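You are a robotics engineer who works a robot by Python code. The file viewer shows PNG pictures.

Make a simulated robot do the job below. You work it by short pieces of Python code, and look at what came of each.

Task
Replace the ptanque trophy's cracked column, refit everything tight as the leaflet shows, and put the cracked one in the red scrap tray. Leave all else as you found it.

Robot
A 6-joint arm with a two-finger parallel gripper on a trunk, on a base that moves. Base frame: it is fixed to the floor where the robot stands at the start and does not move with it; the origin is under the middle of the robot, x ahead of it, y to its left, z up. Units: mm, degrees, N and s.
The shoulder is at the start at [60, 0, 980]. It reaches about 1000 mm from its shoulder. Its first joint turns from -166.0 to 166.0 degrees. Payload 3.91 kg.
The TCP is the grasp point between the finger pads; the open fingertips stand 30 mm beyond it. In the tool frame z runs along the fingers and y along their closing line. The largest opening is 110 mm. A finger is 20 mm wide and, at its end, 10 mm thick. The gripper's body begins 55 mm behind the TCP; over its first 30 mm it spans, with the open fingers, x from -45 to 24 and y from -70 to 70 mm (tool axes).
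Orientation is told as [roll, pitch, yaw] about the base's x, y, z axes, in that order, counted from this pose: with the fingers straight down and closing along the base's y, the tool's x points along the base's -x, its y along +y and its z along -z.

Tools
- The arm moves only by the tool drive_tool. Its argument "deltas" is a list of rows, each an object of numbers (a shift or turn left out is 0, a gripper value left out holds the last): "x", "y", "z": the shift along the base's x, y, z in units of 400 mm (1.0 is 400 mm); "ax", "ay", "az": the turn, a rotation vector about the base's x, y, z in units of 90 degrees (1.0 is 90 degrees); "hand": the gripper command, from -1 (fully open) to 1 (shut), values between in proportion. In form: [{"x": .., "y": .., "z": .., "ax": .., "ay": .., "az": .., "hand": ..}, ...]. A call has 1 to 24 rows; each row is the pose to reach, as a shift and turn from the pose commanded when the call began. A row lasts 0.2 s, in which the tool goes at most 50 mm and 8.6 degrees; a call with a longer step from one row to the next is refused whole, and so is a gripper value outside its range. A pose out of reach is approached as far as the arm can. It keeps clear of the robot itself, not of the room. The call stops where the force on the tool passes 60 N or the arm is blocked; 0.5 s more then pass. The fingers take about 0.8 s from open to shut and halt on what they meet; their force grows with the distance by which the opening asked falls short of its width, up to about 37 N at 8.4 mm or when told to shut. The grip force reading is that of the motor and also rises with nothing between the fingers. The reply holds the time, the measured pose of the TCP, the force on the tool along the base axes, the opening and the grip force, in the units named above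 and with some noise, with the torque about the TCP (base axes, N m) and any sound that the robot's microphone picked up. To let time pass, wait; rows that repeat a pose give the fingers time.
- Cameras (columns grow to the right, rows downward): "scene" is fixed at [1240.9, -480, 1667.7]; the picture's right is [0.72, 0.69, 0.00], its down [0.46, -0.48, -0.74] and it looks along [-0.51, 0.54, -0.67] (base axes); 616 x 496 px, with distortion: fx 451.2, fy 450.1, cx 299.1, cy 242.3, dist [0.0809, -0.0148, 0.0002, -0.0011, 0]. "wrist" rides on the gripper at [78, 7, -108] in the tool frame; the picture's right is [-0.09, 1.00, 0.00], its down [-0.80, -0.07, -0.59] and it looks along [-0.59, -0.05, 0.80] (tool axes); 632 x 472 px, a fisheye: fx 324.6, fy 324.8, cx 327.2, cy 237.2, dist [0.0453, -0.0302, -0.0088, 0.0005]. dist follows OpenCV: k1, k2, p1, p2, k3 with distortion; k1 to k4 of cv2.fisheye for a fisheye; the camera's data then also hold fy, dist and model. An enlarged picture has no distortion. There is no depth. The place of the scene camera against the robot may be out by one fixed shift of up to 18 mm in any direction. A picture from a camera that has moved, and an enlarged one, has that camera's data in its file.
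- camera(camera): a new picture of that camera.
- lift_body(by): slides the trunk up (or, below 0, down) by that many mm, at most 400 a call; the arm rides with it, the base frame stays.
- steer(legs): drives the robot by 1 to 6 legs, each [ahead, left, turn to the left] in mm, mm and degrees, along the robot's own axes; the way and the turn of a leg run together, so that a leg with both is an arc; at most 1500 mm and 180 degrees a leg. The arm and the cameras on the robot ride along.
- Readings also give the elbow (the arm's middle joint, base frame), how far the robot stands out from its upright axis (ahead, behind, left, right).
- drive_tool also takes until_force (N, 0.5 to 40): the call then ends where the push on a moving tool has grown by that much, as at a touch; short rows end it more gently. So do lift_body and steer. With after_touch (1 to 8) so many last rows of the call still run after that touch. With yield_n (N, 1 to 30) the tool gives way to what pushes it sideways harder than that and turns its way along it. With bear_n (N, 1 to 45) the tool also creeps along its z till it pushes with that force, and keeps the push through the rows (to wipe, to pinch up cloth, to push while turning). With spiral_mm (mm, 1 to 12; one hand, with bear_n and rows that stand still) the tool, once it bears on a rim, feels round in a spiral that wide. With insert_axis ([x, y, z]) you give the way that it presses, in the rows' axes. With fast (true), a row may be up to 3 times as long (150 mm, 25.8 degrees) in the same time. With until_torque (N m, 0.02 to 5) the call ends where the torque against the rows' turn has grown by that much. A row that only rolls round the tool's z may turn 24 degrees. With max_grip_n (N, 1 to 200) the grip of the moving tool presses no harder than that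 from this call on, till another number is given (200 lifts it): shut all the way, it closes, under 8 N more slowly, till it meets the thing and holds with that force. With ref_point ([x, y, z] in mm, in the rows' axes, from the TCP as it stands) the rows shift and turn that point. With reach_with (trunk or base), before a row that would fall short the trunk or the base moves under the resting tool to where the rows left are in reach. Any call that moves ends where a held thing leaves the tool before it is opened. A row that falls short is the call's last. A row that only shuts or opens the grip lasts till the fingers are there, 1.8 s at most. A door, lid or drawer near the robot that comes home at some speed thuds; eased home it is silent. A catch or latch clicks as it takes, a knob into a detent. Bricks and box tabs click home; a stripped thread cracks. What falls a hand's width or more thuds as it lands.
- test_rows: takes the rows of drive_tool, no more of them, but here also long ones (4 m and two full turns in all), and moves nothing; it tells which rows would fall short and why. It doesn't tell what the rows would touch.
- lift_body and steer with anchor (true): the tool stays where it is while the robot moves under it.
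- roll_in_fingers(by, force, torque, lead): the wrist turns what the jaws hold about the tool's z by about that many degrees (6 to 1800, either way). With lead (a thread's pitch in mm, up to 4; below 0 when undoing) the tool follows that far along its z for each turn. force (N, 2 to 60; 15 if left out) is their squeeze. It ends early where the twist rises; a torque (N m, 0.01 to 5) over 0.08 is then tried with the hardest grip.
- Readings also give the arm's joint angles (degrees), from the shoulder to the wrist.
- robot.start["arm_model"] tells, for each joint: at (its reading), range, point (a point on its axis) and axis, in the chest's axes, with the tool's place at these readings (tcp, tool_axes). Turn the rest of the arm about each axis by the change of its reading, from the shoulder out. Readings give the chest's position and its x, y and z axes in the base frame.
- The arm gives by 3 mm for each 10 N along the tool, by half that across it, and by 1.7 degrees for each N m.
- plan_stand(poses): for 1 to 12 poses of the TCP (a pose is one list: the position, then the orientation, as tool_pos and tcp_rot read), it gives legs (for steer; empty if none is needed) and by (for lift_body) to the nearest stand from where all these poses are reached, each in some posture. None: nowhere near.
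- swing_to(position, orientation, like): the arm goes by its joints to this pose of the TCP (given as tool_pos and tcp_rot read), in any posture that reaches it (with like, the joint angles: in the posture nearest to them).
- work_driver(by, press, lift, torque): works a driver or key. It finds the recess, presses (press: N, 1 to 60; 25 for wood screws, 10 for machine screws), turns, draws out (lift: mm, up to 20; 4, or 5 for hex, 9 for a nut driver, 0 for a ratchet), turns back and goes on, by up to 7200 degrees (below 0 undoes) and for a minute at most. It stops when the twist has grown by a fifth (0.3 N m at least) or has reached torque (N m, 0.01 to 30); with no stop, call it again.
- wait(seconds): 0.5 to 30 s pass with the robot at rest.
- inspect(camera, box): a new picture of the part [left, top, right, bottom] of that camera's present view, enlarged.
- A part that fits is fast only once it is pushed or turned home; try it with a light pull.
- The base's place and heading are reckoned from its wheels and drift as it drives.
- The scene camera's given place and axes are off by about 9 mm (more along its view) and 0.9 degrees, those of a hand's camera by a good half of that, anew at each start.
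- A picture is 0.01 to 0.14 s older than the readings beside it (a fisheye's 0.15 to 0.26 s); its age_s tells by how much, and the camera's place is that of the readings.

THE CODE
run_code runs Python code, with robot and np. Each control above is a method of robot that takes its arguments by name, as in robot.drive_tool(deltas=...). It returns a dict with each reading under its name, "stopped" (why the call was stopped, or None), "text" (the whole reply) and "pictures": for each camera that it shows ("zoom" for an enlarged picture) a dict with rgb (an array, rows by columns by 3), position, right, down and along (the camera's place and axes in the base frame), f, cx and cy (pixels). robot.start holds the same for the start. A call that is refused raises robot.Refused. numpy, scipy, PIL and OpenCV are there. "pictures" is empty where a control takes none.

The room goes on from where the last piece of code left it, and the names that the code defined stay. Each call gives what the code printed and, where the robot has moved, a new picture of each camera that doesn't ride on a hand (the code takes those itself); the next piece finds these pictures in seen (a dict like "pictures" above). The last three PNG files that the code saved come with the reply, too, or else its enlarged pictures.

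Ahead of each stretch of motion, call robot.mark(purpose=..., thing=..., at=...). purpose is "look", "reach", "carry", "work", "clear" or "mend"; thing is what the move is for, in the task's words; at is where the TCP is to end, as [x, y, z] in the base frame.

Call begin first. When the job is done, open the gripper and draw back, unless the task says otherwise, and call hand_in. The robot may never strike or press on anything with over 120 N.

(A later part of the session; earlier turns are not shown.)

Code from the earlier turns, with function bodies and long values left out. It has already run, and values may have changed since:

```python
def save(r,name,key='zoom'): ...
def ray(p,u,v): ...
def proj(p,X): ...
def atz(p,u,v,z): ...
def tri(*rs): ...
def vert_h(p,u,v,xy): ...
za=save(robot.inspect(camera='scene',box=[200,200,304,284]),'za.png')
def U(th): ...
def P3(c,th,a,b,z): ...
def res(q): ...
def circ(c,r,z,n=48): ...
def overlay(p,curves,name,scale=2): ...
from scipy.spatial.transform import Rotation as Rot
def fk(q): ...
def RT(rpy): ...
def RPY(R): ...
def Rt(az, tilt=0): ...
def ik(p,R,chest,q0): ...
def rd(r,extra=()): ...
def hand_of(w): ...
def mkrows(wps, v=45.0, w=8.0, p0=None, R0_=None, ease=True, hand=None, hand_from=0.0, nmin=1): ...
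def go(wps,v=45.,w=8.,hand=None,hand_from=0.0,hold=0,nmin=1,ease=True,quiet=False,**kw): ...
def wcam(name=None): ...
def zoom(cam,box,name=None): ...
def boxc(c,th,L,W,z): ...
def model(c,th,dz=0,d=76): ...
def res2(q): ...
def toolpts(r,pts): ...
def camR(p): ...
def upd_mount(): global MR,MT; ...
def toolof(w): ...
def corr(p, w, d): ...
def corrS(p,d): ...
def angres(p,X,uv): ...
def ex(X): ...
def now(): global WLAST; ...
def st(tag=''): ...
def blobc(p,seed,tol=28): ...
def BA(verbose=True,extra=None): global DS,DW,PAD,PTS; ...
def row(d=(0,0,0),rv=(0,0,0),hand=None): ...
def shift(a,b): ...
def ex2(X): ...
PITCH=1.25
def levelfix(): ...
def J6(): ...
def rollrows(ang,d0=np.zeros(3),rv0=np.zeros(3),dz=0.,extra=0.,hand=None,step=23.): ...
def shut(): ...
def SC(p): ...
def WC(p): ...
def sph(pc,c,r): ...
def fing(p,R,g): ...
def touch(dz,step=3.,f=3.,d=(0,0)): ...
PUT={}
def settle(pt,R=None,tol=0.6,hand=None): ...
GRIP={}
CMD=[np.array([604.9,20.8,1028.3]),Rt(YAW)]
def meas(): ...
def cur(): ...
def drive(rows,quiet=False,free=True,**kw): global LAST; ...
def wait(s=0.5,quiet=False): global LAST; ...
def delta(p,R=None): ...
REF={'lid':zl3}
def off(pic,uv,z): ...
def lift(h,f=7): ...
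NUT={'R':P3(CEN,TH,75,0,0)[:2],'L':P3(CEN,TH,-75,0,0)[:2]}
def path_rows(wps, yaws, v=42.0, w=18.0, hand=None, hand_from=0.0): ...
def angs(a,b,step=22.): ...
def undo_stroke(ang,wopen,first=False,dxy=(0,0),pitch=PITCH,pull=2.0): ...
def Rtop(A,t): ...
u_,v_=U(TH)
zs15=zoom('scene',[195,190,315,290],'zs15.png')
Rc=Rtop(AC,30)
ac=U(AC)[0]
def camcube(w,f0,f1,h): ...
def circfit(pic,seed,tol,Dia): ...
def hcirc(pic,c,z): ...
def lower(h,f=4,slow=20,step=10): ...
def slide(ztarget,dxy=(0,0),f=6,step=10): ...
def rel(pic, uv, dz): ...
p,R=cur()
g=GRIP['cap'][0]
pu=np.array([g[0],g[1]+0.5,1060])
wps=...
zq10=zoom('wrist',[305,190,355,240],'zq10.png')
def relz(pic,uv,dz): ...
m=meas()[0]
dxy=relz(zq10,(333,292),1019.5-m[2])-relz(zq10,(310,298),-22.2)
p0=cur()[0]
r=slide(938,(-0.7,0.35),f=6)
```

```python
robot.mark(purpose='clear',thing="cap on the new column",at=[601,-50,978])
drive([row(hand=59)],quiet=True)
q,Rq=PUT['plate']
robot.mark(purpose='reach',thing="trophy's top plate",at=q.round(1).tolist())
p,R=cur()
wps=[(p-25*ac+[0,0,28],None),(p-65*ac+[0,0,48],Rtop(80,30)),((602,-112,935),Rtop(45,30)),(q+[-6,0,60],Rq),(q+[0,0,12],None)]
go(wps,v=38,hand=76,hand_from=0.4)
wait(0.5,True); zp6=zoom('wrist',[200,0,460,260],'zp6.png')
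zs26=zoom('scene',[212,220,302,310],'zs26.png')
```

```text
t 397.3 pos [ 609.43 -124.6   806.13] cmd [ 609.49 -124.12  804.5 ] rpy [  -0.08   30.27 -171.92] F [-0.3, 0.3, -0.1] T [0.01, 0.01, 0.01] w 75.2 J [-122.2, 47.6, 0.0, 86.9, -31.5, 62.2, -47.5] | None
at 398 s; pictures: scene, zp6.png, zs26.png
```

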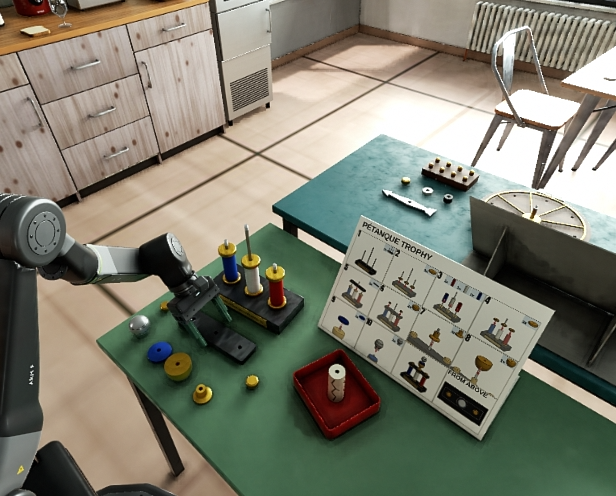

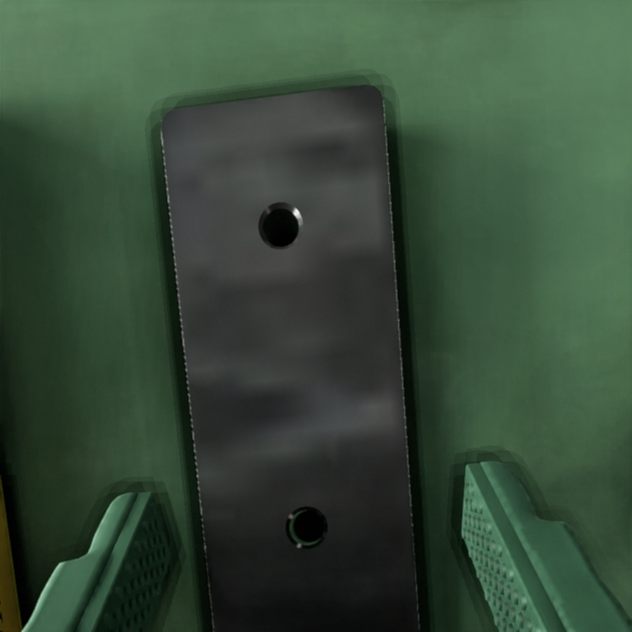

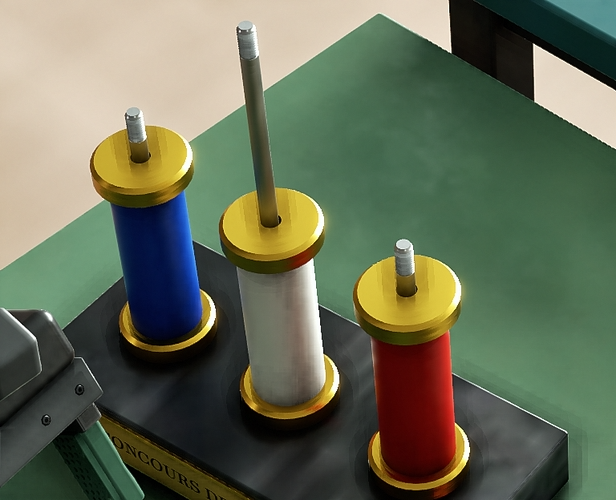

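```python
m=meas()[0]
def refrel(pic,w,uv,dz):
    # offset in the tool frame of a point seen in an older picture
    q=corr(pic,w,DW); p,R=toolof(w); return R.T@(atz(q,uv[0],uv[1],p[2]+dz)-p)
pr=REF['plate']
c0=refrel(pr,pr,(312,530),-16.6); f0=refrel(pr,pr,(285,198),-16.6); R=now()[1]
c1=relz(zp6,(307,527),775.6-m[2]); f1=relz(zp6,(281,225),775.6-m[2])
a0=R@(f0-c0); a1=f1-c1
dy=np.degrees(np.arctan2(a1[1],a1[0])-np.arctan2(a0[1],a0[0])); dxy=c1-(R@c0)[:2]; print(dxy,dy,np.linalg.norm(a0),np.linalg.norm(a1))
d=np.r_[dxy*0.8,792.3-m[2]*0.5-cur()[0][2]*0.5]
drive([row(d*k,(0,0,dy*k),hand=64) for k in (.4,.75,1)],until_force=3)
drive([row(hand=0)],max_grip_n=200,quiet=True); wait(0.5)
zp7=zoom('wrist',[200,0,460,260],'zp7.png')
```

```text
[0.29 1.93] 0.2408821494478884 74.90845925366446 75.29659718629465
t 398.8 pos [ 609.55 -122.37  792.15] cmd [ 609.69 -122.53  791.5 ] rpy [   0.17   30.27 -171.07] F [0.1, -0.1, 0.2] T [-0.01, -0.01, 0.02] w 63.6 J [-122.0, 49.1, 0.0, 87.0, -32.3, 60.7, -47.2] | None
wait pos [ 609.66 -122.62  791.65] F [0.56, -0.83, 2.56] T [0.12, 0.07, 0.05] w 55.0
at 400 s; pictures: scene, zp7.png
```

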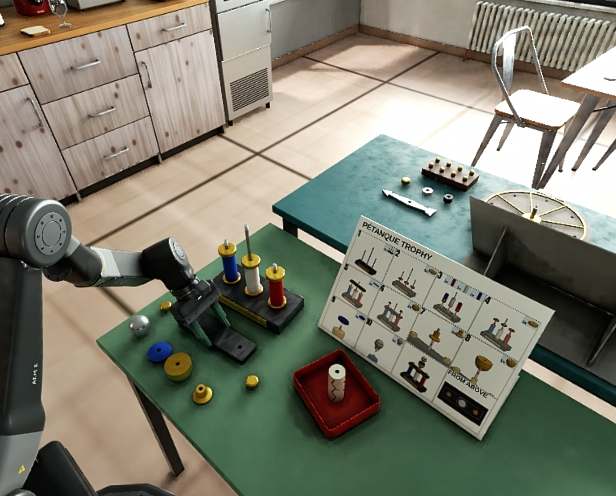

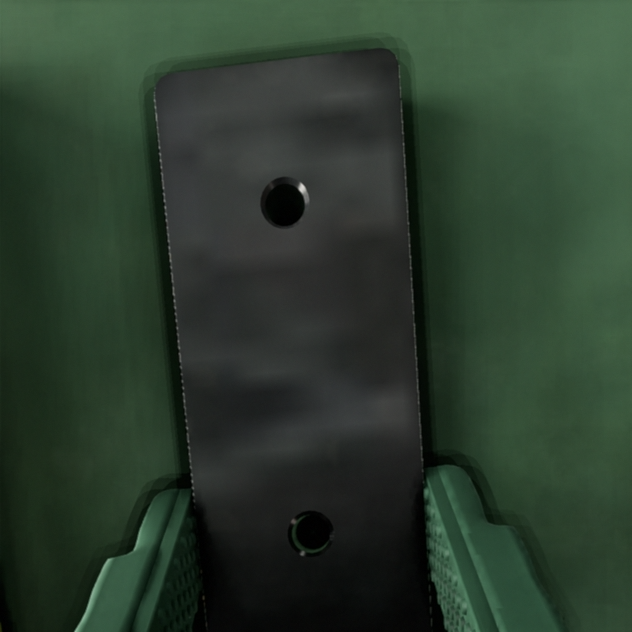

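```python
robot.mark(purpose='carry',thing="trophy's top plate (onto the three rods)",at=[594,19,941])
p,R=cur(); g,Rg=GRIP['plate']; pu=np.array([g[0],g[1],1060.5])+0.8*u_
wps=[(p+[0,0,12],None),(p+[0,0,110],None),((605,-100,1010),None),((598,-35,1070),Rg),(pu+[0,0,9],None),(pu,None)]
go(wps,v=34); wait(0.6)
zp8=zoom('wrist',[200,0,460,260],'zp8.png'); zp9=zoom('wrist',[305,190,355,240],'zp9.png')
```

```text
t 403.1 pos [ 592.96   20.51 1059.93] cmd [ 594.3    19.01 1060.5 ] rpy [  -0.15   29.88 -171.85] F [-0.8, -0.1, -4.9] T [0.0, 0.03, 0.0] w 55.0 J [-116.9, 51.8, 0.0, 33.0, -29.2, 103.2, -76.7] | None
wait pos [ 592.88   20.58 1060.04] F [-0.14, 0.14, -5.0] T [0.0, 0.04, -0.02] w 55.0
at 404 s; pictures: scene, zp8.png, zp9.png
```

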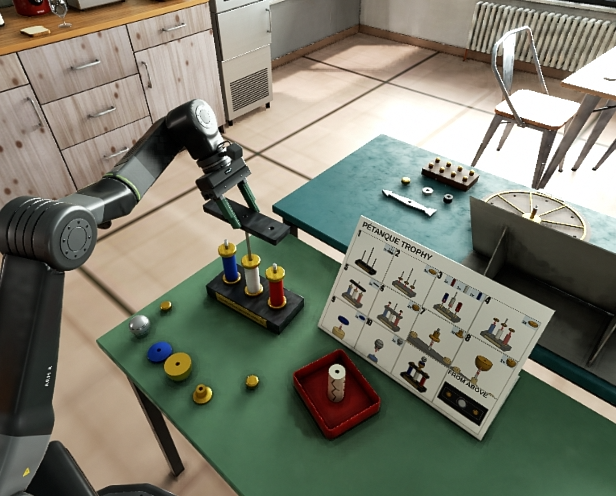

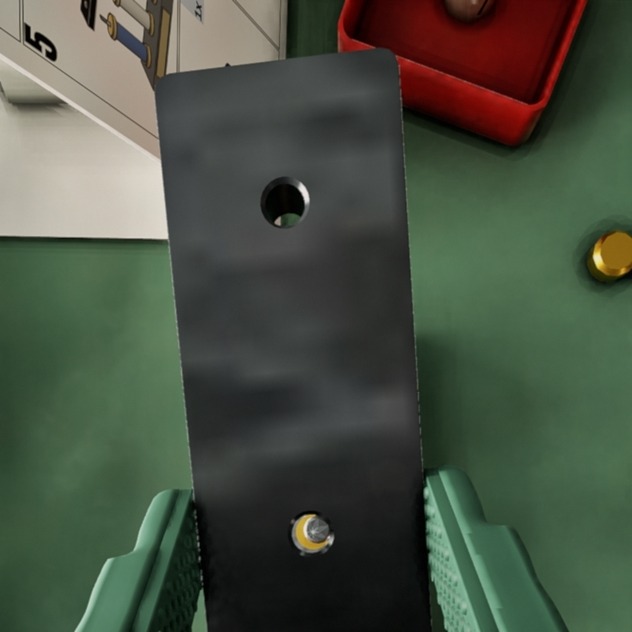

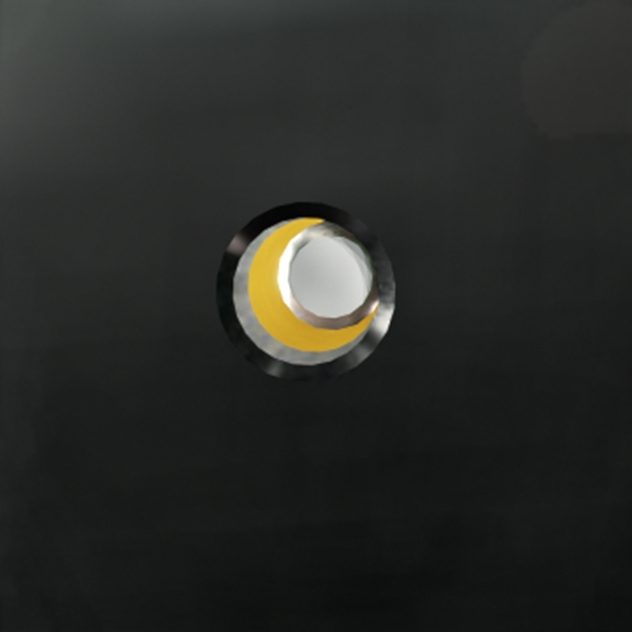

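```python
m=meas()[0]
dxy=relz(zp9,(329,276),1019.5-m[2])-relz(zp9,(306,291),-16.3); print(dxy)
p0,R0c=cur(); dxy=dxy*0.8
r=drive([row((dxy[0],dxy[1],-z),(0,0,0.3)) for z in (1.5,4,7,10,14,19,25,33,42,52,62,72,80,85.5)],until_force=6)
if r['stopped']: CMD[0][:2]=p0[:2]+dxy; CMD[1]=Rot.from_euler('z',0.3,degrees=True).as_matrix()@R0c
wait(0.6)
zp10=zoom('wrist',[200,0,460,260],'zp10.png'); zs27=zoom('scene',[195,190,315,290],'zs27.png')
print(shift(zs15,zs27))
```

```text
[ 0.2  -0.57]
t 407.9 pos [595.11  19.13 974.35] cmd [594.46  18.56 975.  ] rpy [  -0.1    29.78 -171.4 ] F [-2.8, 1.3, -4.4] T [0.0, 0.07, 0.0] w 55.0 J [-116.9, 52.5, 0.0, 45.3, -28.3, 91.5, -70.9] | None
wait pos [595.15  19.11 974.35] F [-2.39, 0.7, -4.35] T [-0.01, 0.06, -0.01] w 55.0
(array([0.47, 4.32], dtype=float32), array([1.23, 6.23], dtype=float32))
at 409 s; pictures: scene, zp10.png, zs27.png
```

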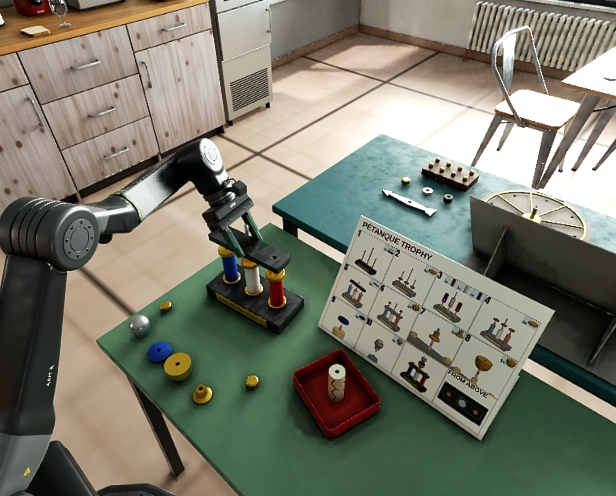

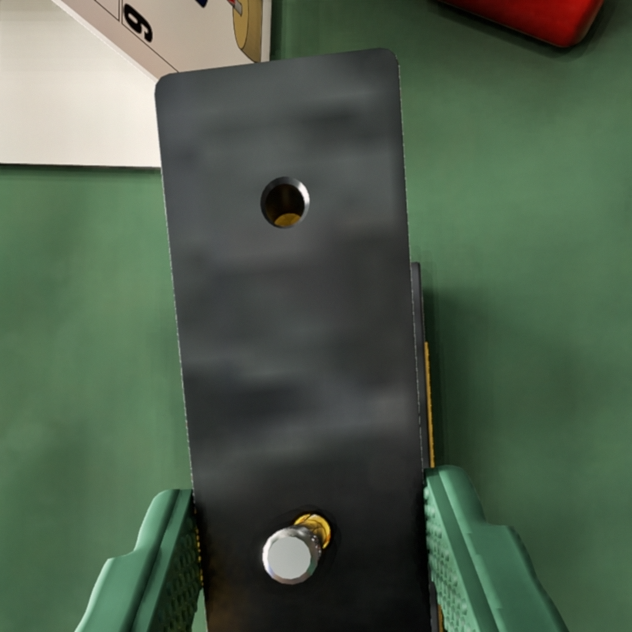

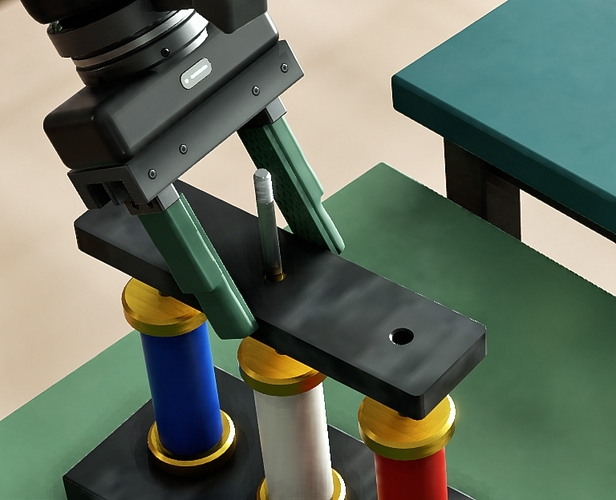

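```python
p0=cur()[0]; dxy=np.array([-0.8,0.5])
r=drive([row((dxy[0],dxy[1],-z)) for z in (1.5,4,6.5,9,12,16,20,24,27,29.5,32,34,36,38)],until_force=8)
CMD[0][:2]=p0[:2]+dxy
wait(0.5)
zp11=zoom('wrist',[200,0,460,260],'zp11.png'); zs28=zoom('scene',[200,200,304,284],'zs28.png')
```

```text
t 412.0 pos [593.18  19.79 940.96] cmd [593.18  19.79 940.96] rpy [   0.05   30.39 -171.39] F [0.1, -1.3, -2.7] T [-0.04, 0.1, -0.04] w 55.0 J [-117.1, 54.1, 0.0, 47.9, -28.8, 88.2, -68.7] | stopped in row 14: the force on the tool changed by as much as was asked; the commanded pose now lies on the row's line, as far along as the tool got
wait pos [593.22  19.8  940.96] F [0.03, -0.19, -3.4] T [-0.03, 0.04, -0.07] w 55.0
at 413 s; pictures: scene, zp11.png, zs28.png
```

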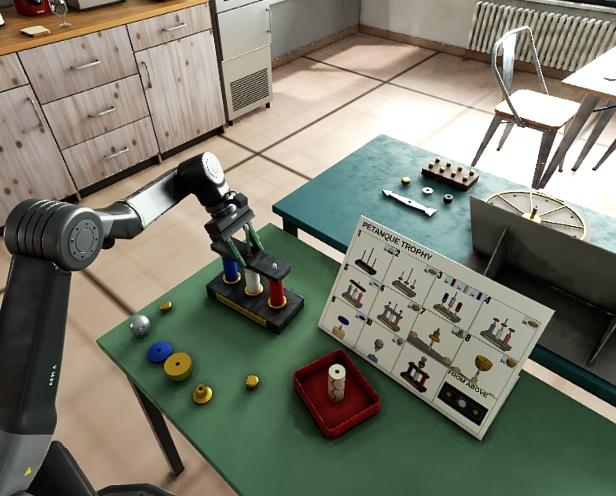

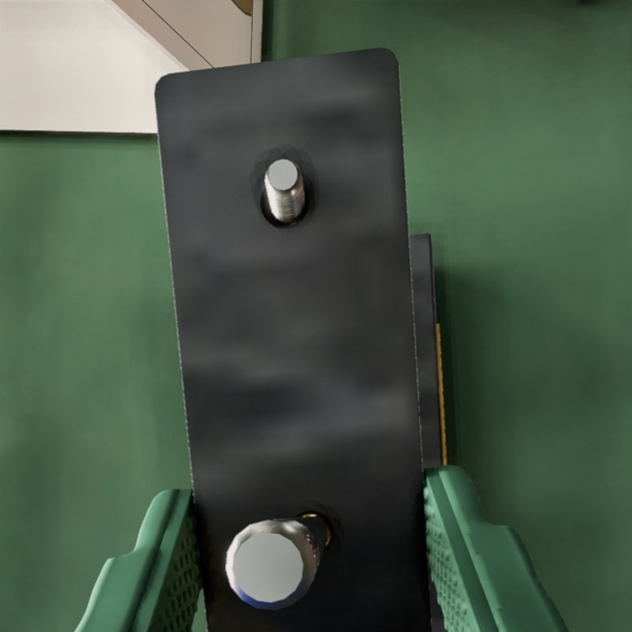

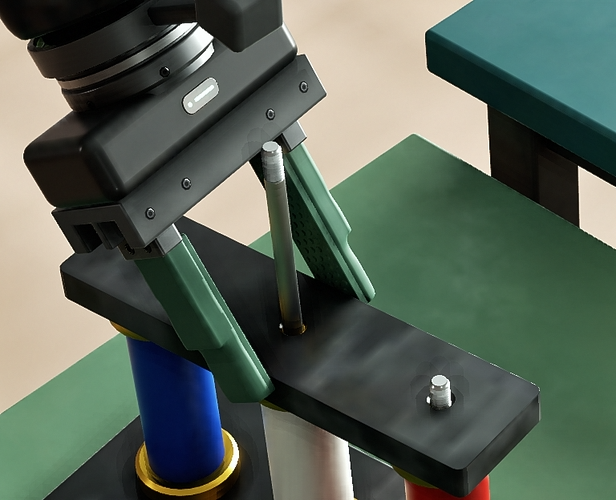

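```python
CMD[1]=Rot.from_euler('z',0.3,degrees=True).as_matrix()@R0c; CMD[0][:2]=p0[:2]+dxy
_drive=drive
def drive(rows,quiet=False,free=True,**kw):
    p0,R0c=cur(); r=_drive(rows,quiet,free,**kw)
    if r['stopped'] and 'bear_n' not in kw and 'yield_n' not in kw:
        A=np.array([[l.get(k,0) for k in('x','y','ax','ay','az')] for l in rows])
        if np.ptp(A,axis=0).max()<1e-9:
            CMD[0][:2]=p0[:2]+A[0,:2]*400; CMD[1]=Rot.from_rotvec(A[0,2:]*90,degrees=True).as_matrix()@R0c
    return r
robot.mark(purpose='clear',thing="trophy's top plate",at=[545,11,996])
drive([row((0,0,-0.6)),row((0,0,-0.6),hand=74)],quiet=True)
q,Rq=PUT['nutL']
robot.mark(purpose='reach',thing="nut for the blue column",at=q.round(1).tolist())
p,R=cur()
wps=[(p+[0,0,14],None),(p-22*u_+[0,0,38],None),(p-52*u_+[0,0,56],None),((505,-30,1000),Rt(200,-22)),((468,-115,935),Rt(230,-7)),(q+[0,0,55],Rq),(q+[0,0,12],None)]
go(wps,v=38,hand=44,hand_from=0.5)
wait(0.5,True); zn1=zoom('wrist',[250,130,410,290],'zn1.png')
zs29=zoom('scene',[200,200,304,284],'zs29.png')
```

```text
t 416.4 pos [ 455.52 -153.06  800.79] cmd [ 455.23 -152.32  802.93] rpy [   0.29    0.11 -111.43] F [-0.1, -0.3, 0.1] T [0.03, 0.0, 0.0] w 44.1 J [-128.6, 46.0, 0.0, 78.9, -0.2, 55.0, -120.6] | None
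at 417 s; pictures: scene, zn1.png, zs29.png
```

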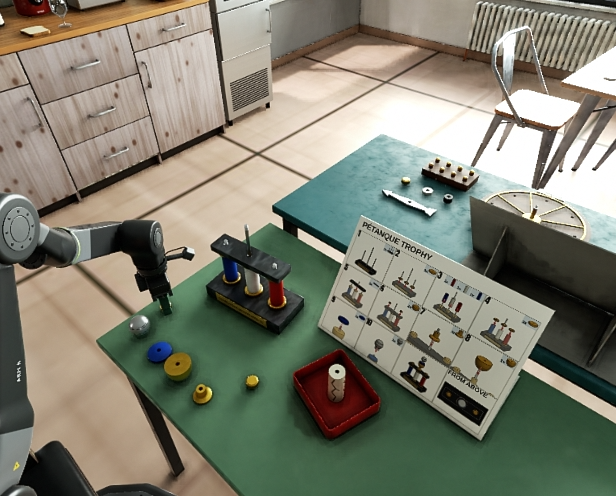

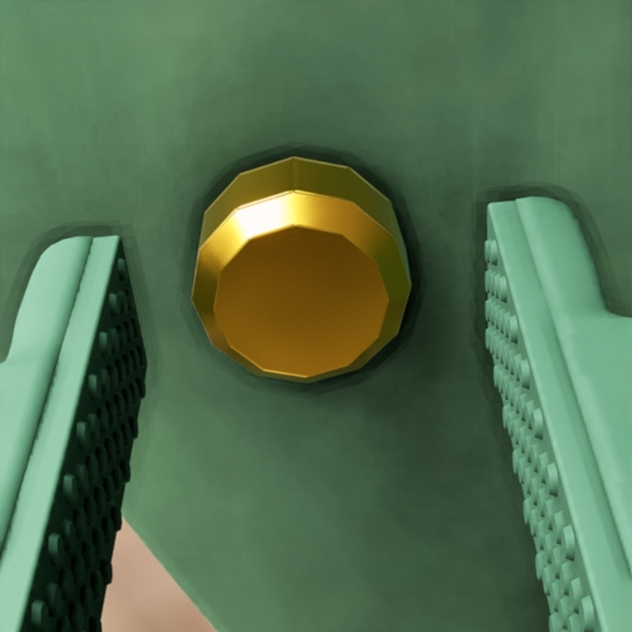

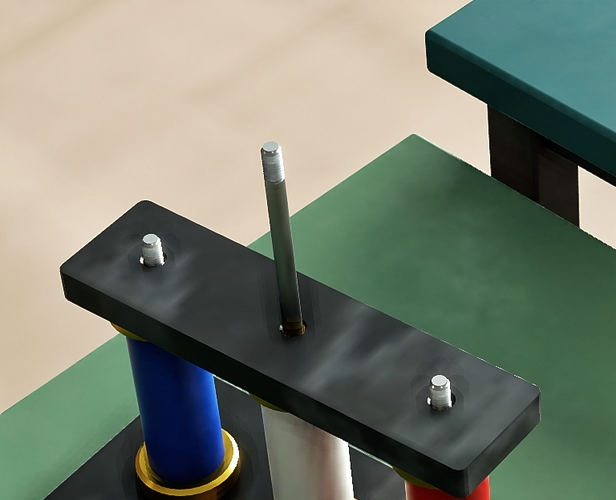

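```python
m=meas()[0]; o=off(zn1,(302,299),776.2); print(o)
d=np.r_[o*0.85,792.3-0.5*(m[2]+cur()[0][2])]
drive([row(d*k,hand=36) for k in (.4,.75,1)],until_force=3)
drive([row(hand=0)],max_grip_n=200,quiet=True); wait(0.5)
zn2=zoom('wrist',[250,130,410,290],'zn2.png')
robot.mark(purpose='carry',thing="nut for the blue column (onto its rod)",at=[530.3,9.8,961])
p,R=cur(); pu=np.array([530.4,9.8,985.])
go([(p+[0,0,50],None),((470,-130,925),None),((510,-45,995),None),(pu+[0,0,8],Rt(248.6)),(pu,None)],v=38); wait(0.6)
zn3=zoom('wrist',[250,130,410,290],'zn3.png'); zs30=zoom('scene',[200,205,270,261],'zs30.png')
```

```text
[-0.1   2.03]
t 417.9 pos [ 454.8  -151.01  792.56] cmd [ 455.08 -150.67  793.03] rpy [   0.3     0.1  -111.54] F [-0.4, -0.8, 0.7] T [-0.02, -0.02, -0.01] w 36.0 J [-128.5, 47.1, 0.0, 78.8, -0.3, 54.2, -120.6] | None
wait pos [ 454.6  -150.91  792.73] F [-0.3, -0.27, -0.58] T [0.0, 0.02, 0.05] w 26.9
t 421.7 pos [530.38   9.89 986.32] cmd [530.4    9.82 985.26] rpy [  -0.09    0.11 -111.49] F [-0.6, 0.1, 0.3] T [0.02, -0.01, 0.02] w 26.9 J [-114.5, 50.0, 0.0, 38.9, 0.0, 90.9, -134.8] | None
wait pos [530.17  10.25 986.22] F [-0.24, 0.01, -0.91] T [0.01, 0.01, -0.02] w 26.9
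at 422 s; pictures: scene, zn2.png, zn3.png, zs30.png
```

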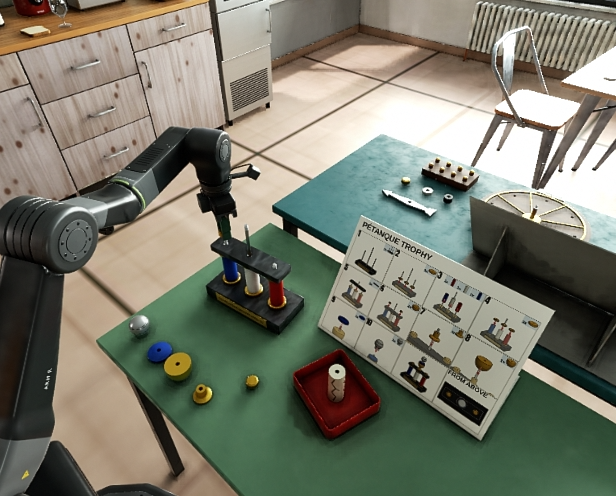

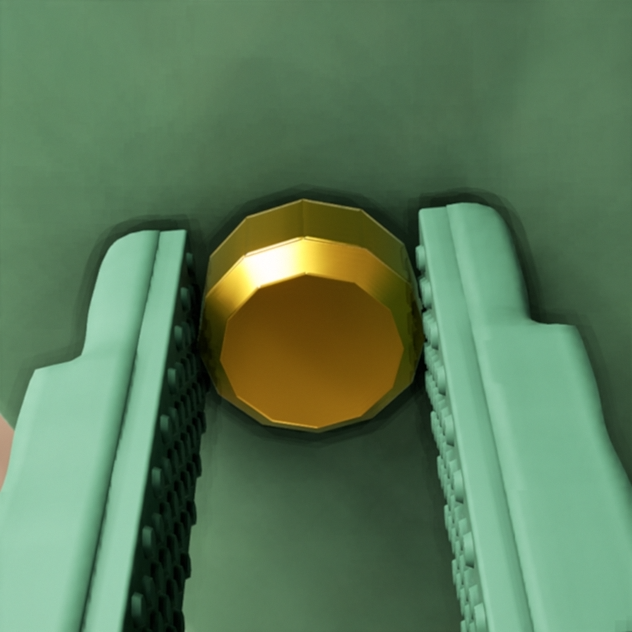

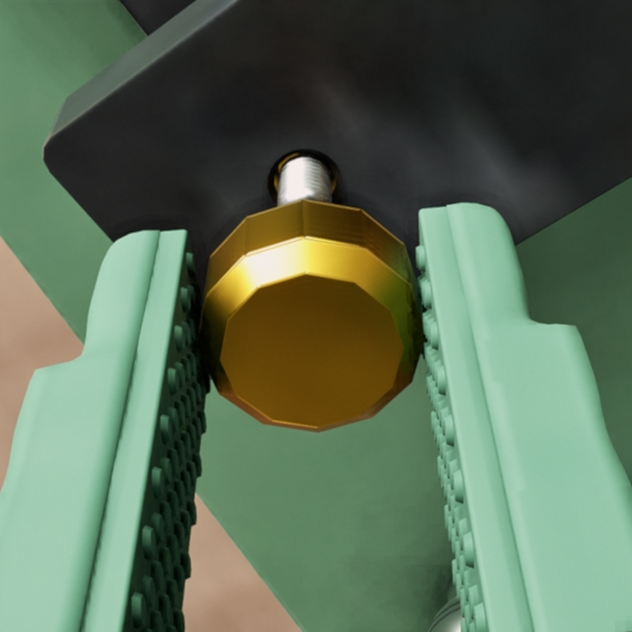

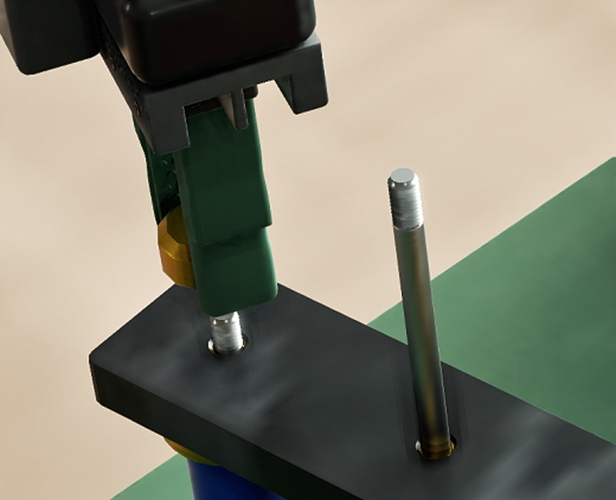

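```python
m=meas()[0]
a=relz(zn3,(305.5,181),924.3-m[2]); b=relz(zn3,(311,351),-16.4); print(a,b,a-b)
dxy=np.clip((a-b)*0.7,-1.2,1.2)
r=drive([row((dxy[0],dxy[1],-z)) for z in (3,7,11,14,16.5,19,21.5,24,26,28,30)],until_force=5)
wait(0.5); zn4=zoom('wrist',[250,130,410,290],'zn4.png')
```

```text
[-0.6   0.63] [-0.19 -0.28] [-0.42  0.91]
t 424.8 pos [529.19  11.29 960.82] cmd [529.19  11.29 960.82] rpy [  -0.11    0.28 -111.49] F [-1.2, 2.5, -0.8] T [0.01, -0.04, 0.01] w 26.8 J [-114.5, 50.6, 0.0, 41.5, -0.1, 87.4, -134.7] | stopped in row 10: the force on the tool changed by as much as was asked; the commanded pose now lies on the row's line, as far along as the tool got
wait pos [529.19  11.25 960.77] F [-1.11, 2.19, -0.39] T [0.09, 0.0, -0.03] w 26.8
at 425 s; pictures: scene, zn4.png
```

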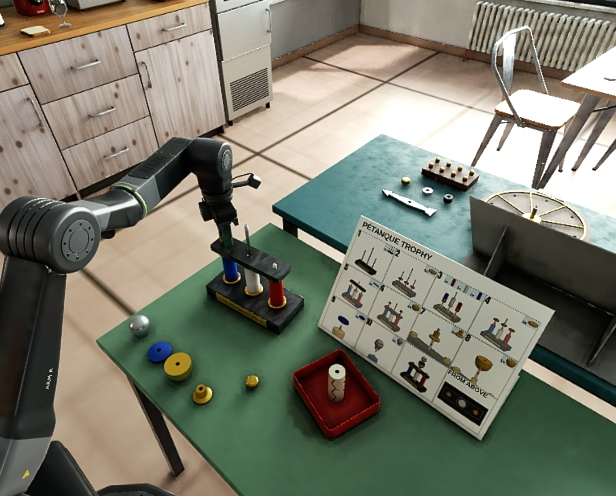

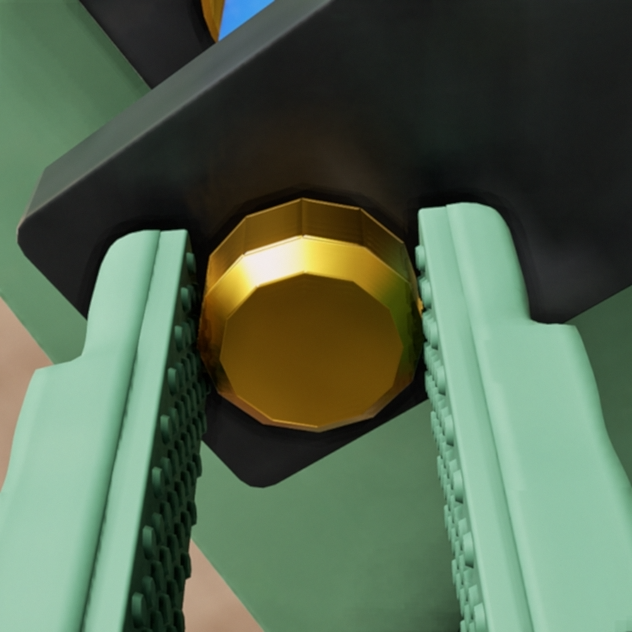

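```python
robot.mark(purpose='work',thing="nut on the blue column (screw on and tighten)",at=[530.2,10.3,957])
def yaw_now(): return RPY(meas()[1])[2]
def wrap(a): return (a+180)%360-180
def do_fwd(ang,press=0.8,tq=0.15,dxy=(0,0),step=22.,pitch=PITCH):
    p0,R0c=cur(); y0=yaw_now()
    rows=[row((dxy[0],dxy[1],-press-pitch*abs(a)/360),(0,0,a),0) for a in angs(0,-ang,step)]
    r=drive(rows,free=False,until_torque=tq,quiet=True)
    turned=ang
    if r['stopped']:
        turned=(y0-yaw_now()+20)%360-20
        CMD[0]=p0+[dxy[0],dxy[1],-press-pitch*turned/360]; CMD[1]=Rot.from_euler('z',-turned,degrees=True).as_matrix()@R0c
    print('fwd %.0f'%turned,'pos',meas()[0],'cmd',CMD[0],'F',r['wrist_force'],'T',r['ft_torque'],'w',r['grip_width'],'J6',J6(),r['stopped'])
    return turned,r
def do_back(ang,wopen,up=0.8,dxy=(0,0)):
    rows=[row(hand=wopen)]+[row((dxy[0],dxy[1],up),(0,0,a),wopen) for a in angs(0,ang)]
    rows+=[rows[-1],row((dxy[0],dxy[1],up),(0,0,ang),0)]
    return drive(rows,free=False,quiet=True)
TOT=0
t,r=do_fwd(120,press=1.0,dxy=(-0.1,0.1)); TOT+=t
if not r['stopped']:
    do_back(120,37,up=1.0); t,r=do_fwd(120,press=1.0); TOT+=t
wait(0.5); zn5=zoom('wrist',[250,130,410,290],'zn5.png')
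```

```text
fwd 120 pos [530.96   9.42 961.18] cmd [530.01  10.56 959.4 ] F [-0.2, -6.5, 4.7] T [-0.06, -0.06, 0.0] w 26.8 J6 -14.5 None
fwd 120 pos [530.15   8.83 960.98] cmd [530.01  10.56 958.99] F [0.6, -6.2, 4.1] T [-0.16, -0.1, 0.03] w 27.0 J6 -14.8 None
wait pos [530.17   8.82 961.01] F [0.85, -6.76, 4.01] T [-0.17, -0.12, 0.04] w 27.0
at 433 s; pictures: scene, zn5.png
```

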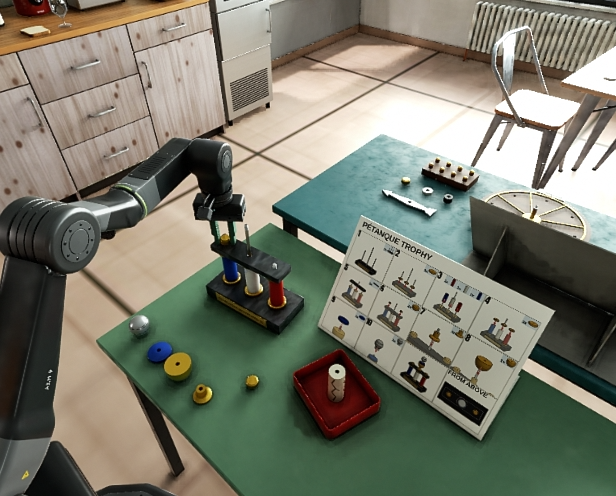

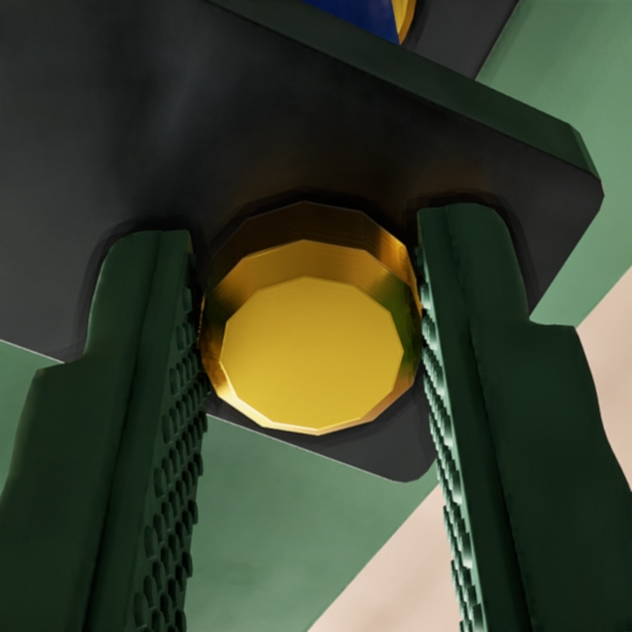

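```python
for i in range(5):
    do_back(120,37,up=1.0 if i==0 else 0.5,dxy=(0,-0.6) if i==0 else (0,0)); t,r=do_fwd(120,press=0.5); TOT+=t
    if r['stopped']: break
print(TOT); wait(0.5); zn5=zoom('wrist',[250,130,410,290],'zn5.png'); zs30=zoom('scene',[200,205,270,261],'zs30.png')
```

```text
fwd 120 pos [529.77   9.62 959.45] cmd [530.01   9.96 959.07] F [2.2, -4.3, 3.2] T [0.02, -0.01, 0.03] w 27.8 J6 -14.8 None
fwd 120 pos [529.23  10.51 959.68] cmd [530.01   9.96 958.65] F [-1.9, -4.3, 2.7] T [0.01, 0.01, 0.03] w 26.9 J6 -14.7 None
fwd 120 pos [529.75  10.27 958.89] cmd [530.01   9.96 958.24] F [-1.1, -3.3, 2.3] T [0.01, 0.03, 0.05] w 26.4 J6 -14.9 None
fwd 120 pos [530.61   9.71 958.47] cmd [530.01   9.96 957.82] F [-1.2, -4.2, 2.5] T [0.02, 0.07, 0.04] w 27.7 J6 -14.4 None
fwd 120 pos [529.62  10.53 958.58] cmd [530.01   9.96 957.4 ] F [-1.2, -4.8, 1.1] T [0.02, -0.02, 0.01] w 27.4 J6 -15.0 None
840
wait pos [529.57  10.53 958.57] F [-1.38, -4.52, 1.67] T [0.02, 0.01, 0.0] w 27.4
at 463 s; pictures: scene, zn5.png, zs30.png
```

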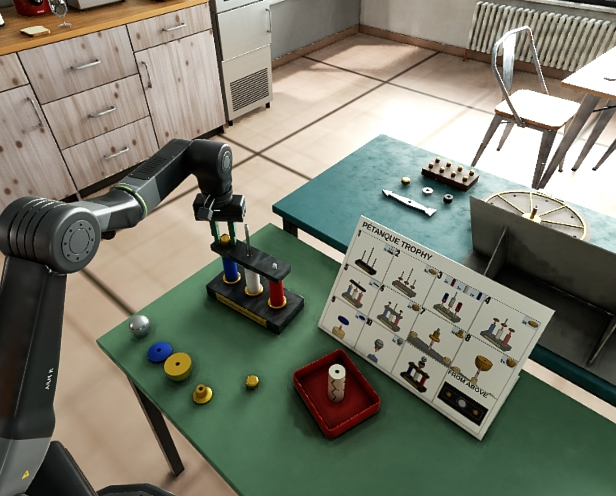

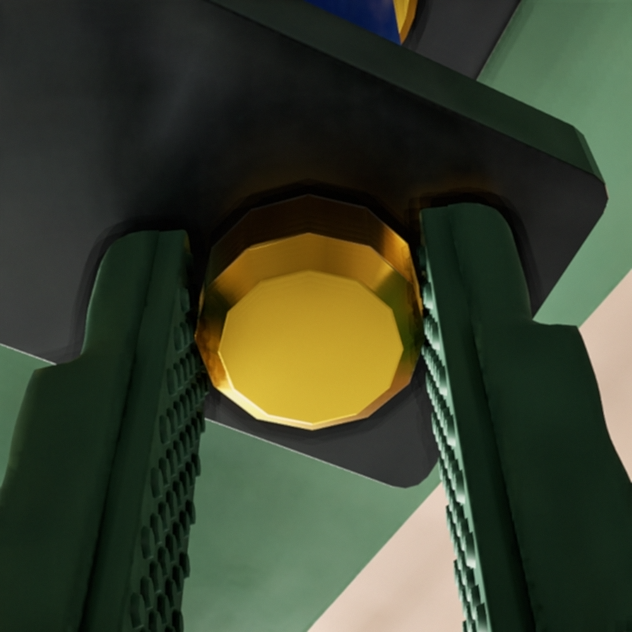

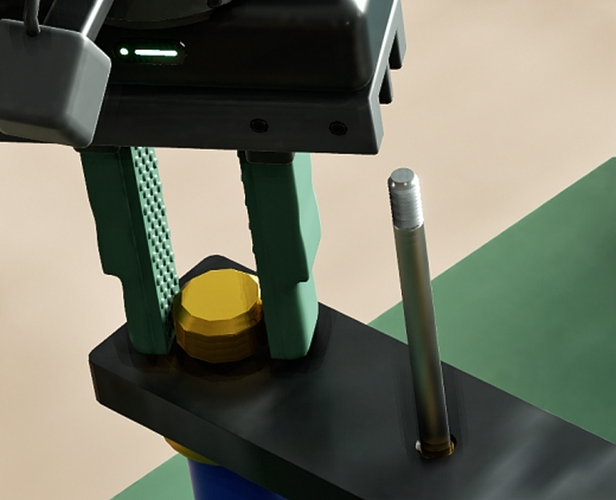

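```python
print('orig',vert_h(SC(za),149,229,NUT['L'])[0],'now',vert_h(SC(zs30),219,294,NUT['L'])[0])
def do_back(ang,wopen,up=0.8,dxy=(0,0),**kw):
    rows=[row(hand=wopen)]+[row((dxy[0],dxy[1],up),(0,0,a),wopen) for a in angs(0,ang)]
    rows+=[rows[-1],row((dxy[0],dxy[1],up),(0,0,ang),0)]
    return drive(rows,free=False,quiet=True,**kw)
for i in range(5):
    do_back(120,37,up=0.5 if i==0 else 0.3,dxy=(0,-0.3) if i==0 else (0,0),max_grip_n=18); t,r=do_fwd(120,press=0.3,tq=0.12,step=14 if TOT<950 else 7); TOT+=t
    if r['stopped']: break
print(TOT); print(r['text']); wait(0.5); zn5=zoom('wrist',[250,130,410,290],'zn5.png'); zs30=zoom('scene',[200,205,270,261],'zs30.png')
```

```text
orig [530.16   9.18 940.88] now [529.78   8.6  942.62]
fwd 120 pos [530.1    9.68 957.74] cmd [530.01   9.66 957.19] F [-1.1, -3.5, 1.9] T [0.04, 0.0, 0.04] w 26.9 J6 -14.7 None
fwd 120 pos [529.76   9.71 957.95] cmd [530.01   9.66 956.77] F [0.6, -1.8, 2.3] T [-0.12, 0.15, 0.1] w 28.1 J6 -14.7 None
fwd 11 pos [529.95  10.01 958.52] cmd [530.01   9.66 956.73] F [-2.4, 0.8, -0.7] T [0.08, 0.07, -0.11] w 27.2 J6 -123.9 stopped in row 3: the torque grew by the amount asked; the commanded pose is now the measured one
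1091.0387302548427
clock: 481.7
tool_pos: [530.5, 10.7, 958.5]
tcp_rot: [-0.2, -0.4, -122.5]
wrist_force: [-2.4, 0.8, -0.7]
ft_torque: [0.08, 0.07, -0.11]
grip_width: 27.2
gripper_force: 14.0
joint angles: [-114.4, 50.9, 0.0, 41.7, 0.4, 87.4, -123.9]
elbow: [617.6, -345.0, 1229.8]
joints allow a turn about the tool's z of: [290.0, -40.0]
trunk travel left (down, up): [-336.0, 204.0]
robot x, y, heading: [676.2, -622.6, -0.7]
stands out: [280.0, 280.0, 718.0, 280.0]
chest position: [675.9, -619.4, 920.1]
chest axes: [[0.9999, -0.0132, 0.0016], [0.0132, 0.9999, -0.0023], [-0.0016, 0.0023, 1.0]]
stopped in row 3: the torque grew by the amount asked; the commanded pose is now the measured one
wait pos [529.93  10.01 958.52] F [-2.3, 0.9, 0.13] T [0.03, 0.09, -0.06] w 27.0
at 482 s; pictures: scene, zn5.png, zs30.png
```

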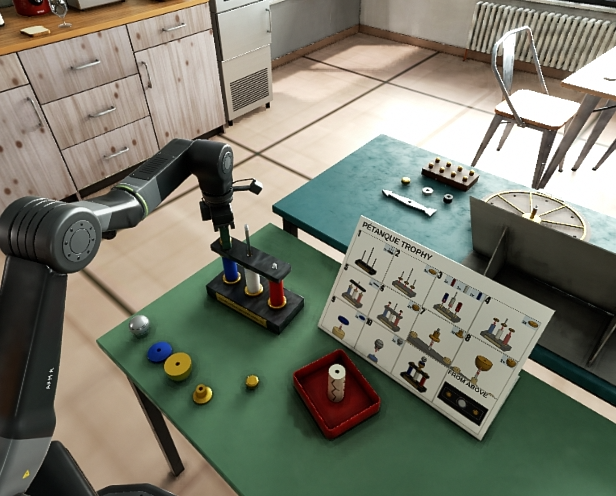

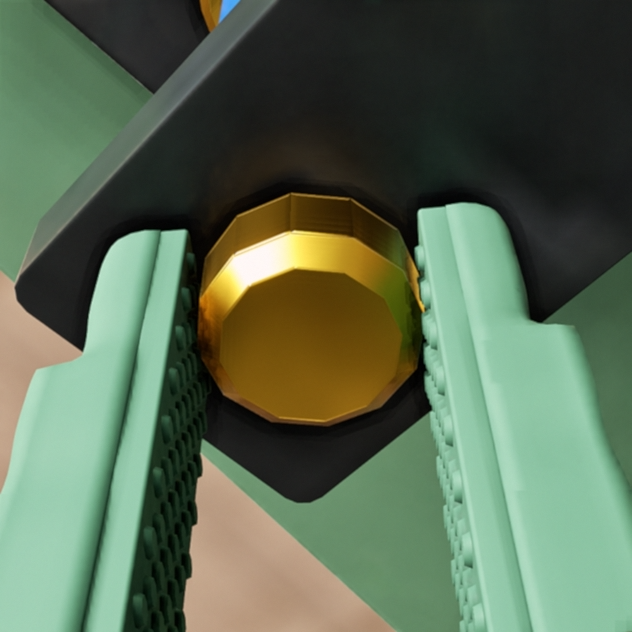

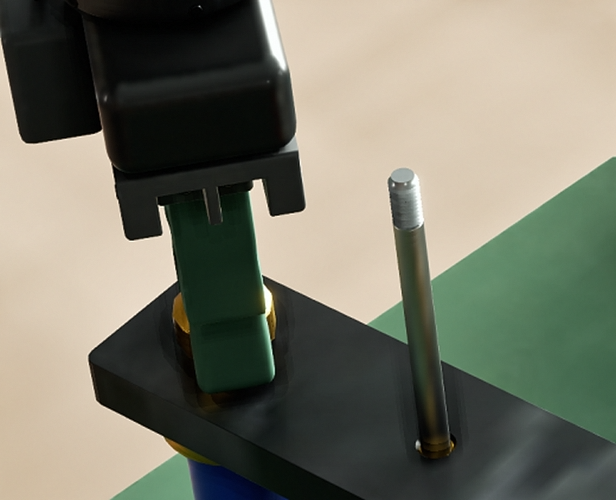

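```python
CMD[0]=np.array([529.9,9.9,958.3]); CMD[1]=meas()[1]
drive([row(hand=0)]*2,max_grip_n=200,free=False)
def nudge(a):
    r=drive([row(rv=(0,0,-a/2)),row(rv=(0,0,-a)),row(rv=(0,0,-a))],free=False,quiet=True)
    print('yaw %.1f'%yaw_now(),'T',r['ft_torque'],'F',r['wrist_force'],'w',r['grip_width'],[l for l in r['text'].split('\n') if 'sound' in l or 'hear' in l]); return r
for i in range(6):
    r=nudge(4); TOT+=4
    if r['ft_torque'][2]>0.22: break
zn6=zoom('wrist',[250,130,410,290],'zn6.png')
```

```text
t 482.9 pos [529.97  10.01 958.52] cmd [529.9   9.9 958.3] rpy [  -0.1    -0.31 -122.25] F [-1.71, 1.59, 0.1] T [0.01, -0.05, -0.01] w 26.5 J [-114.4, 50.8, 0.0, 41.7, 0.4, 87.3, -124.0] | None
yaw -125.9 T [0.0, -0.02, 0.16] F [-2.7, 1.9, 0.3] w 26.5 []
yaw -130.0 T [0.01, 0.05, 0.15] F [1.4, -0.2, -0.1] w 26.6 []
yaw -134.0 T [-0.11, -0.13, 0.22] F [1.5, -0.4, 0.1] w 26.6 []
yaw -138.0 T [0.06, 0.05, 0.23] F [-0.4, 2.1, -0.6] w 26.2 []
at 486 s; pictures: scene, zn6.png
```

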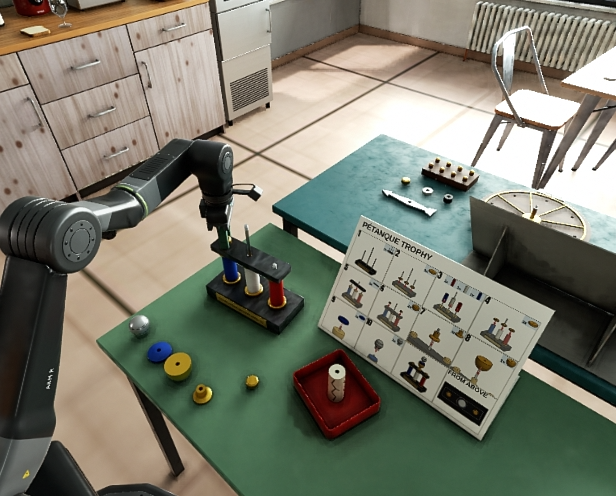

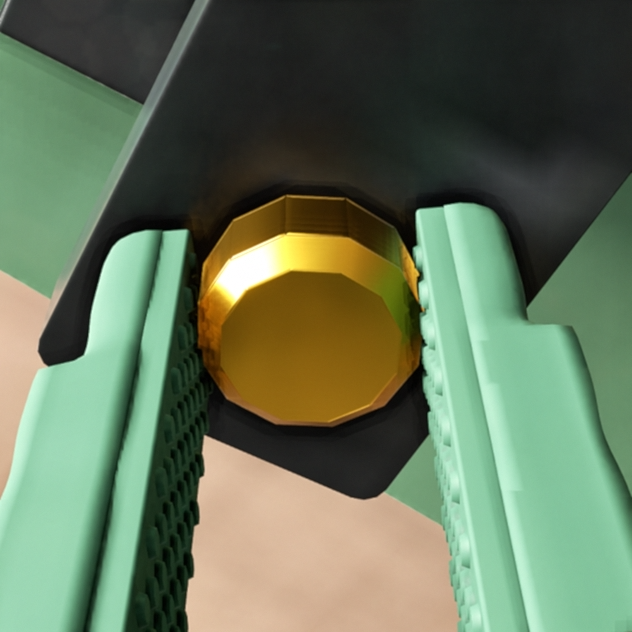

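```python
robot.mark(purpose='clear',thing="nut on the blue column",at=[530,10,1000])
drive([row(hand=44)],quiet=True)
q,Rq=PUT['nutR']
robot.mark(purpose='reach',thing="nut for the red column",at=q.round(1).tolist())
p,R=cur()
wps=[(p+[0,0,38],None),((555,-65,1000),Rt(185)),((690,-135,940),Rt(120)),(q+[0,0,55],Rq),(q+[0,0,12],None)]
rows=mkrows(wps,v=38,w=8.2); print(len(rows))
drive(rows)
wait(0.5,True); zn1=zoom('wrist',[250,130,410,290],'zn1.png')
zs31=zoom('scene',[200,200,304,284],'zs31.png')
```

```text
22
t 492.2 pos [ 781.2 -150.   802.8] cmd [ 780.29 -150.08  803.63] rpy [-0.21  0.39 68.73] F [-0.8, -0.8, 0.6] T [-0.03, -0.01, -0.02] w 44.5 J [-93.5, 39.3, 0.0, 92.4, 0.0, 48.7, 24.1] | None
at 493 s; pictures: scene, zn1.png, zs31.png
```

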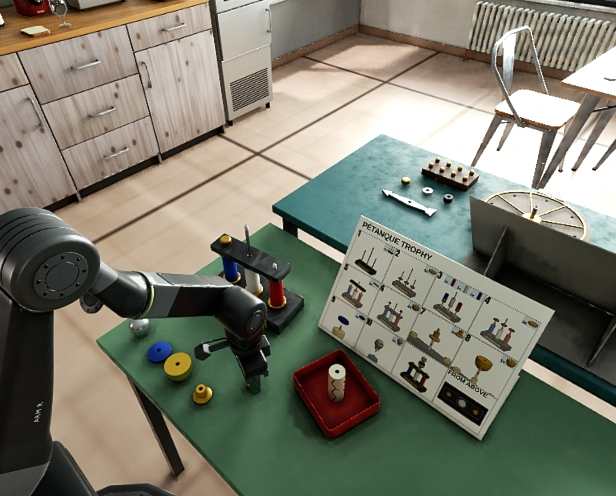

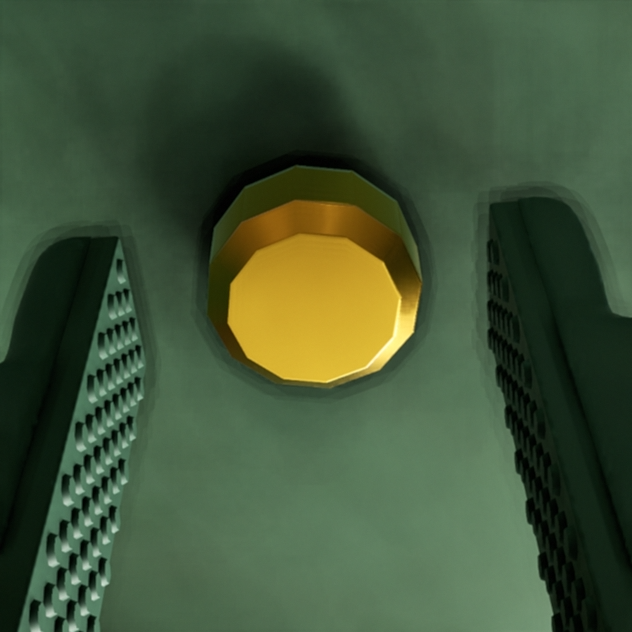

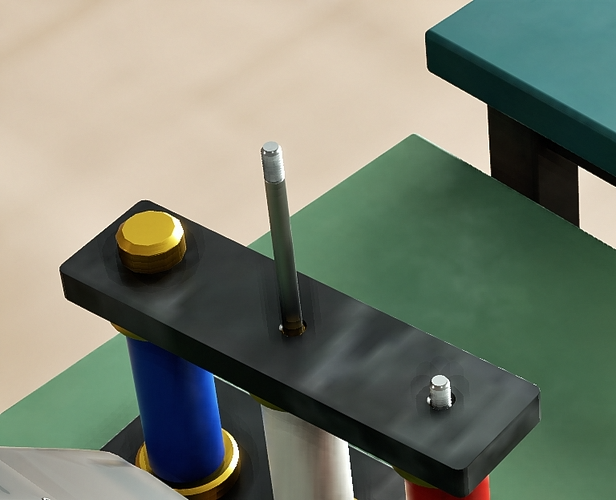

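```python
m=meas()[0]; o=off(zn1,(314.5,308),776.2); print(o)
d=np.r_[o*0.85,792.3-0.5*(m[2]+cur()[0][2])]
drive([row(d*k,hand=36) for k in (.4,.75,1)],until_force=3)
drive([row(hand=0)],max_grip_n=200,quiet=True); wait(0.5)
zn2=zoom('wrist',[250,130,410,290],'zn2.png')
robot.mark(purpose='carry',thing="nut for the red column (onto its rod)",at=[678,31.2,961])
p,R=cur(); pu=np.array([677.9,31.1,986.])
go([(p+[0,0,50],None),((750,-110,925),None),((700,-20,997),None),(pu+[0,0,8],Rt(68.6)),(pu,None)],v=38); wait(0.6)
zn3=zoom('wrist',[250,130,410,290],'zn3.png')
```

```text
[-0.1   0.54]
t 493.7 pos [ 780.34 -150.35  791.88] cmd [ 780.23 -149.77  792.51] rpy [-0.21  0.46 68.69] F [0.2, 0.0, -0.1] T [-0.01, -0.01, 0.02] w 36.1 J [-93.5, 40.4, 0.0, 92.7, 0.0, 47.3, 24.1] | None
wait pos [ 780.52 -149.2   792.41] F [-0.23, 0.35, -0.21] T [-0.02, 0.0, 0.0] w 26.5
t 498.2 pos [678.52  30.51 985.83] cmd [678.02  30.98 985.97] rpy [-0.21 -0.05 68.68] F [0.0, -0.3, -0.8] T [-0.01, 0.03, 0.02] w 26.5 J [-101.7, 48.5, 0.0, 41.6, -0.2, 89.8, 32.4] | None
wait pos [678.43  30.46 985.89] F [0.0, -0.16, -0.78] T [-0.01, 0.01, -0.01] w 26.5
at 499 s; pictures: scene, zn2.png, zn3.png
```

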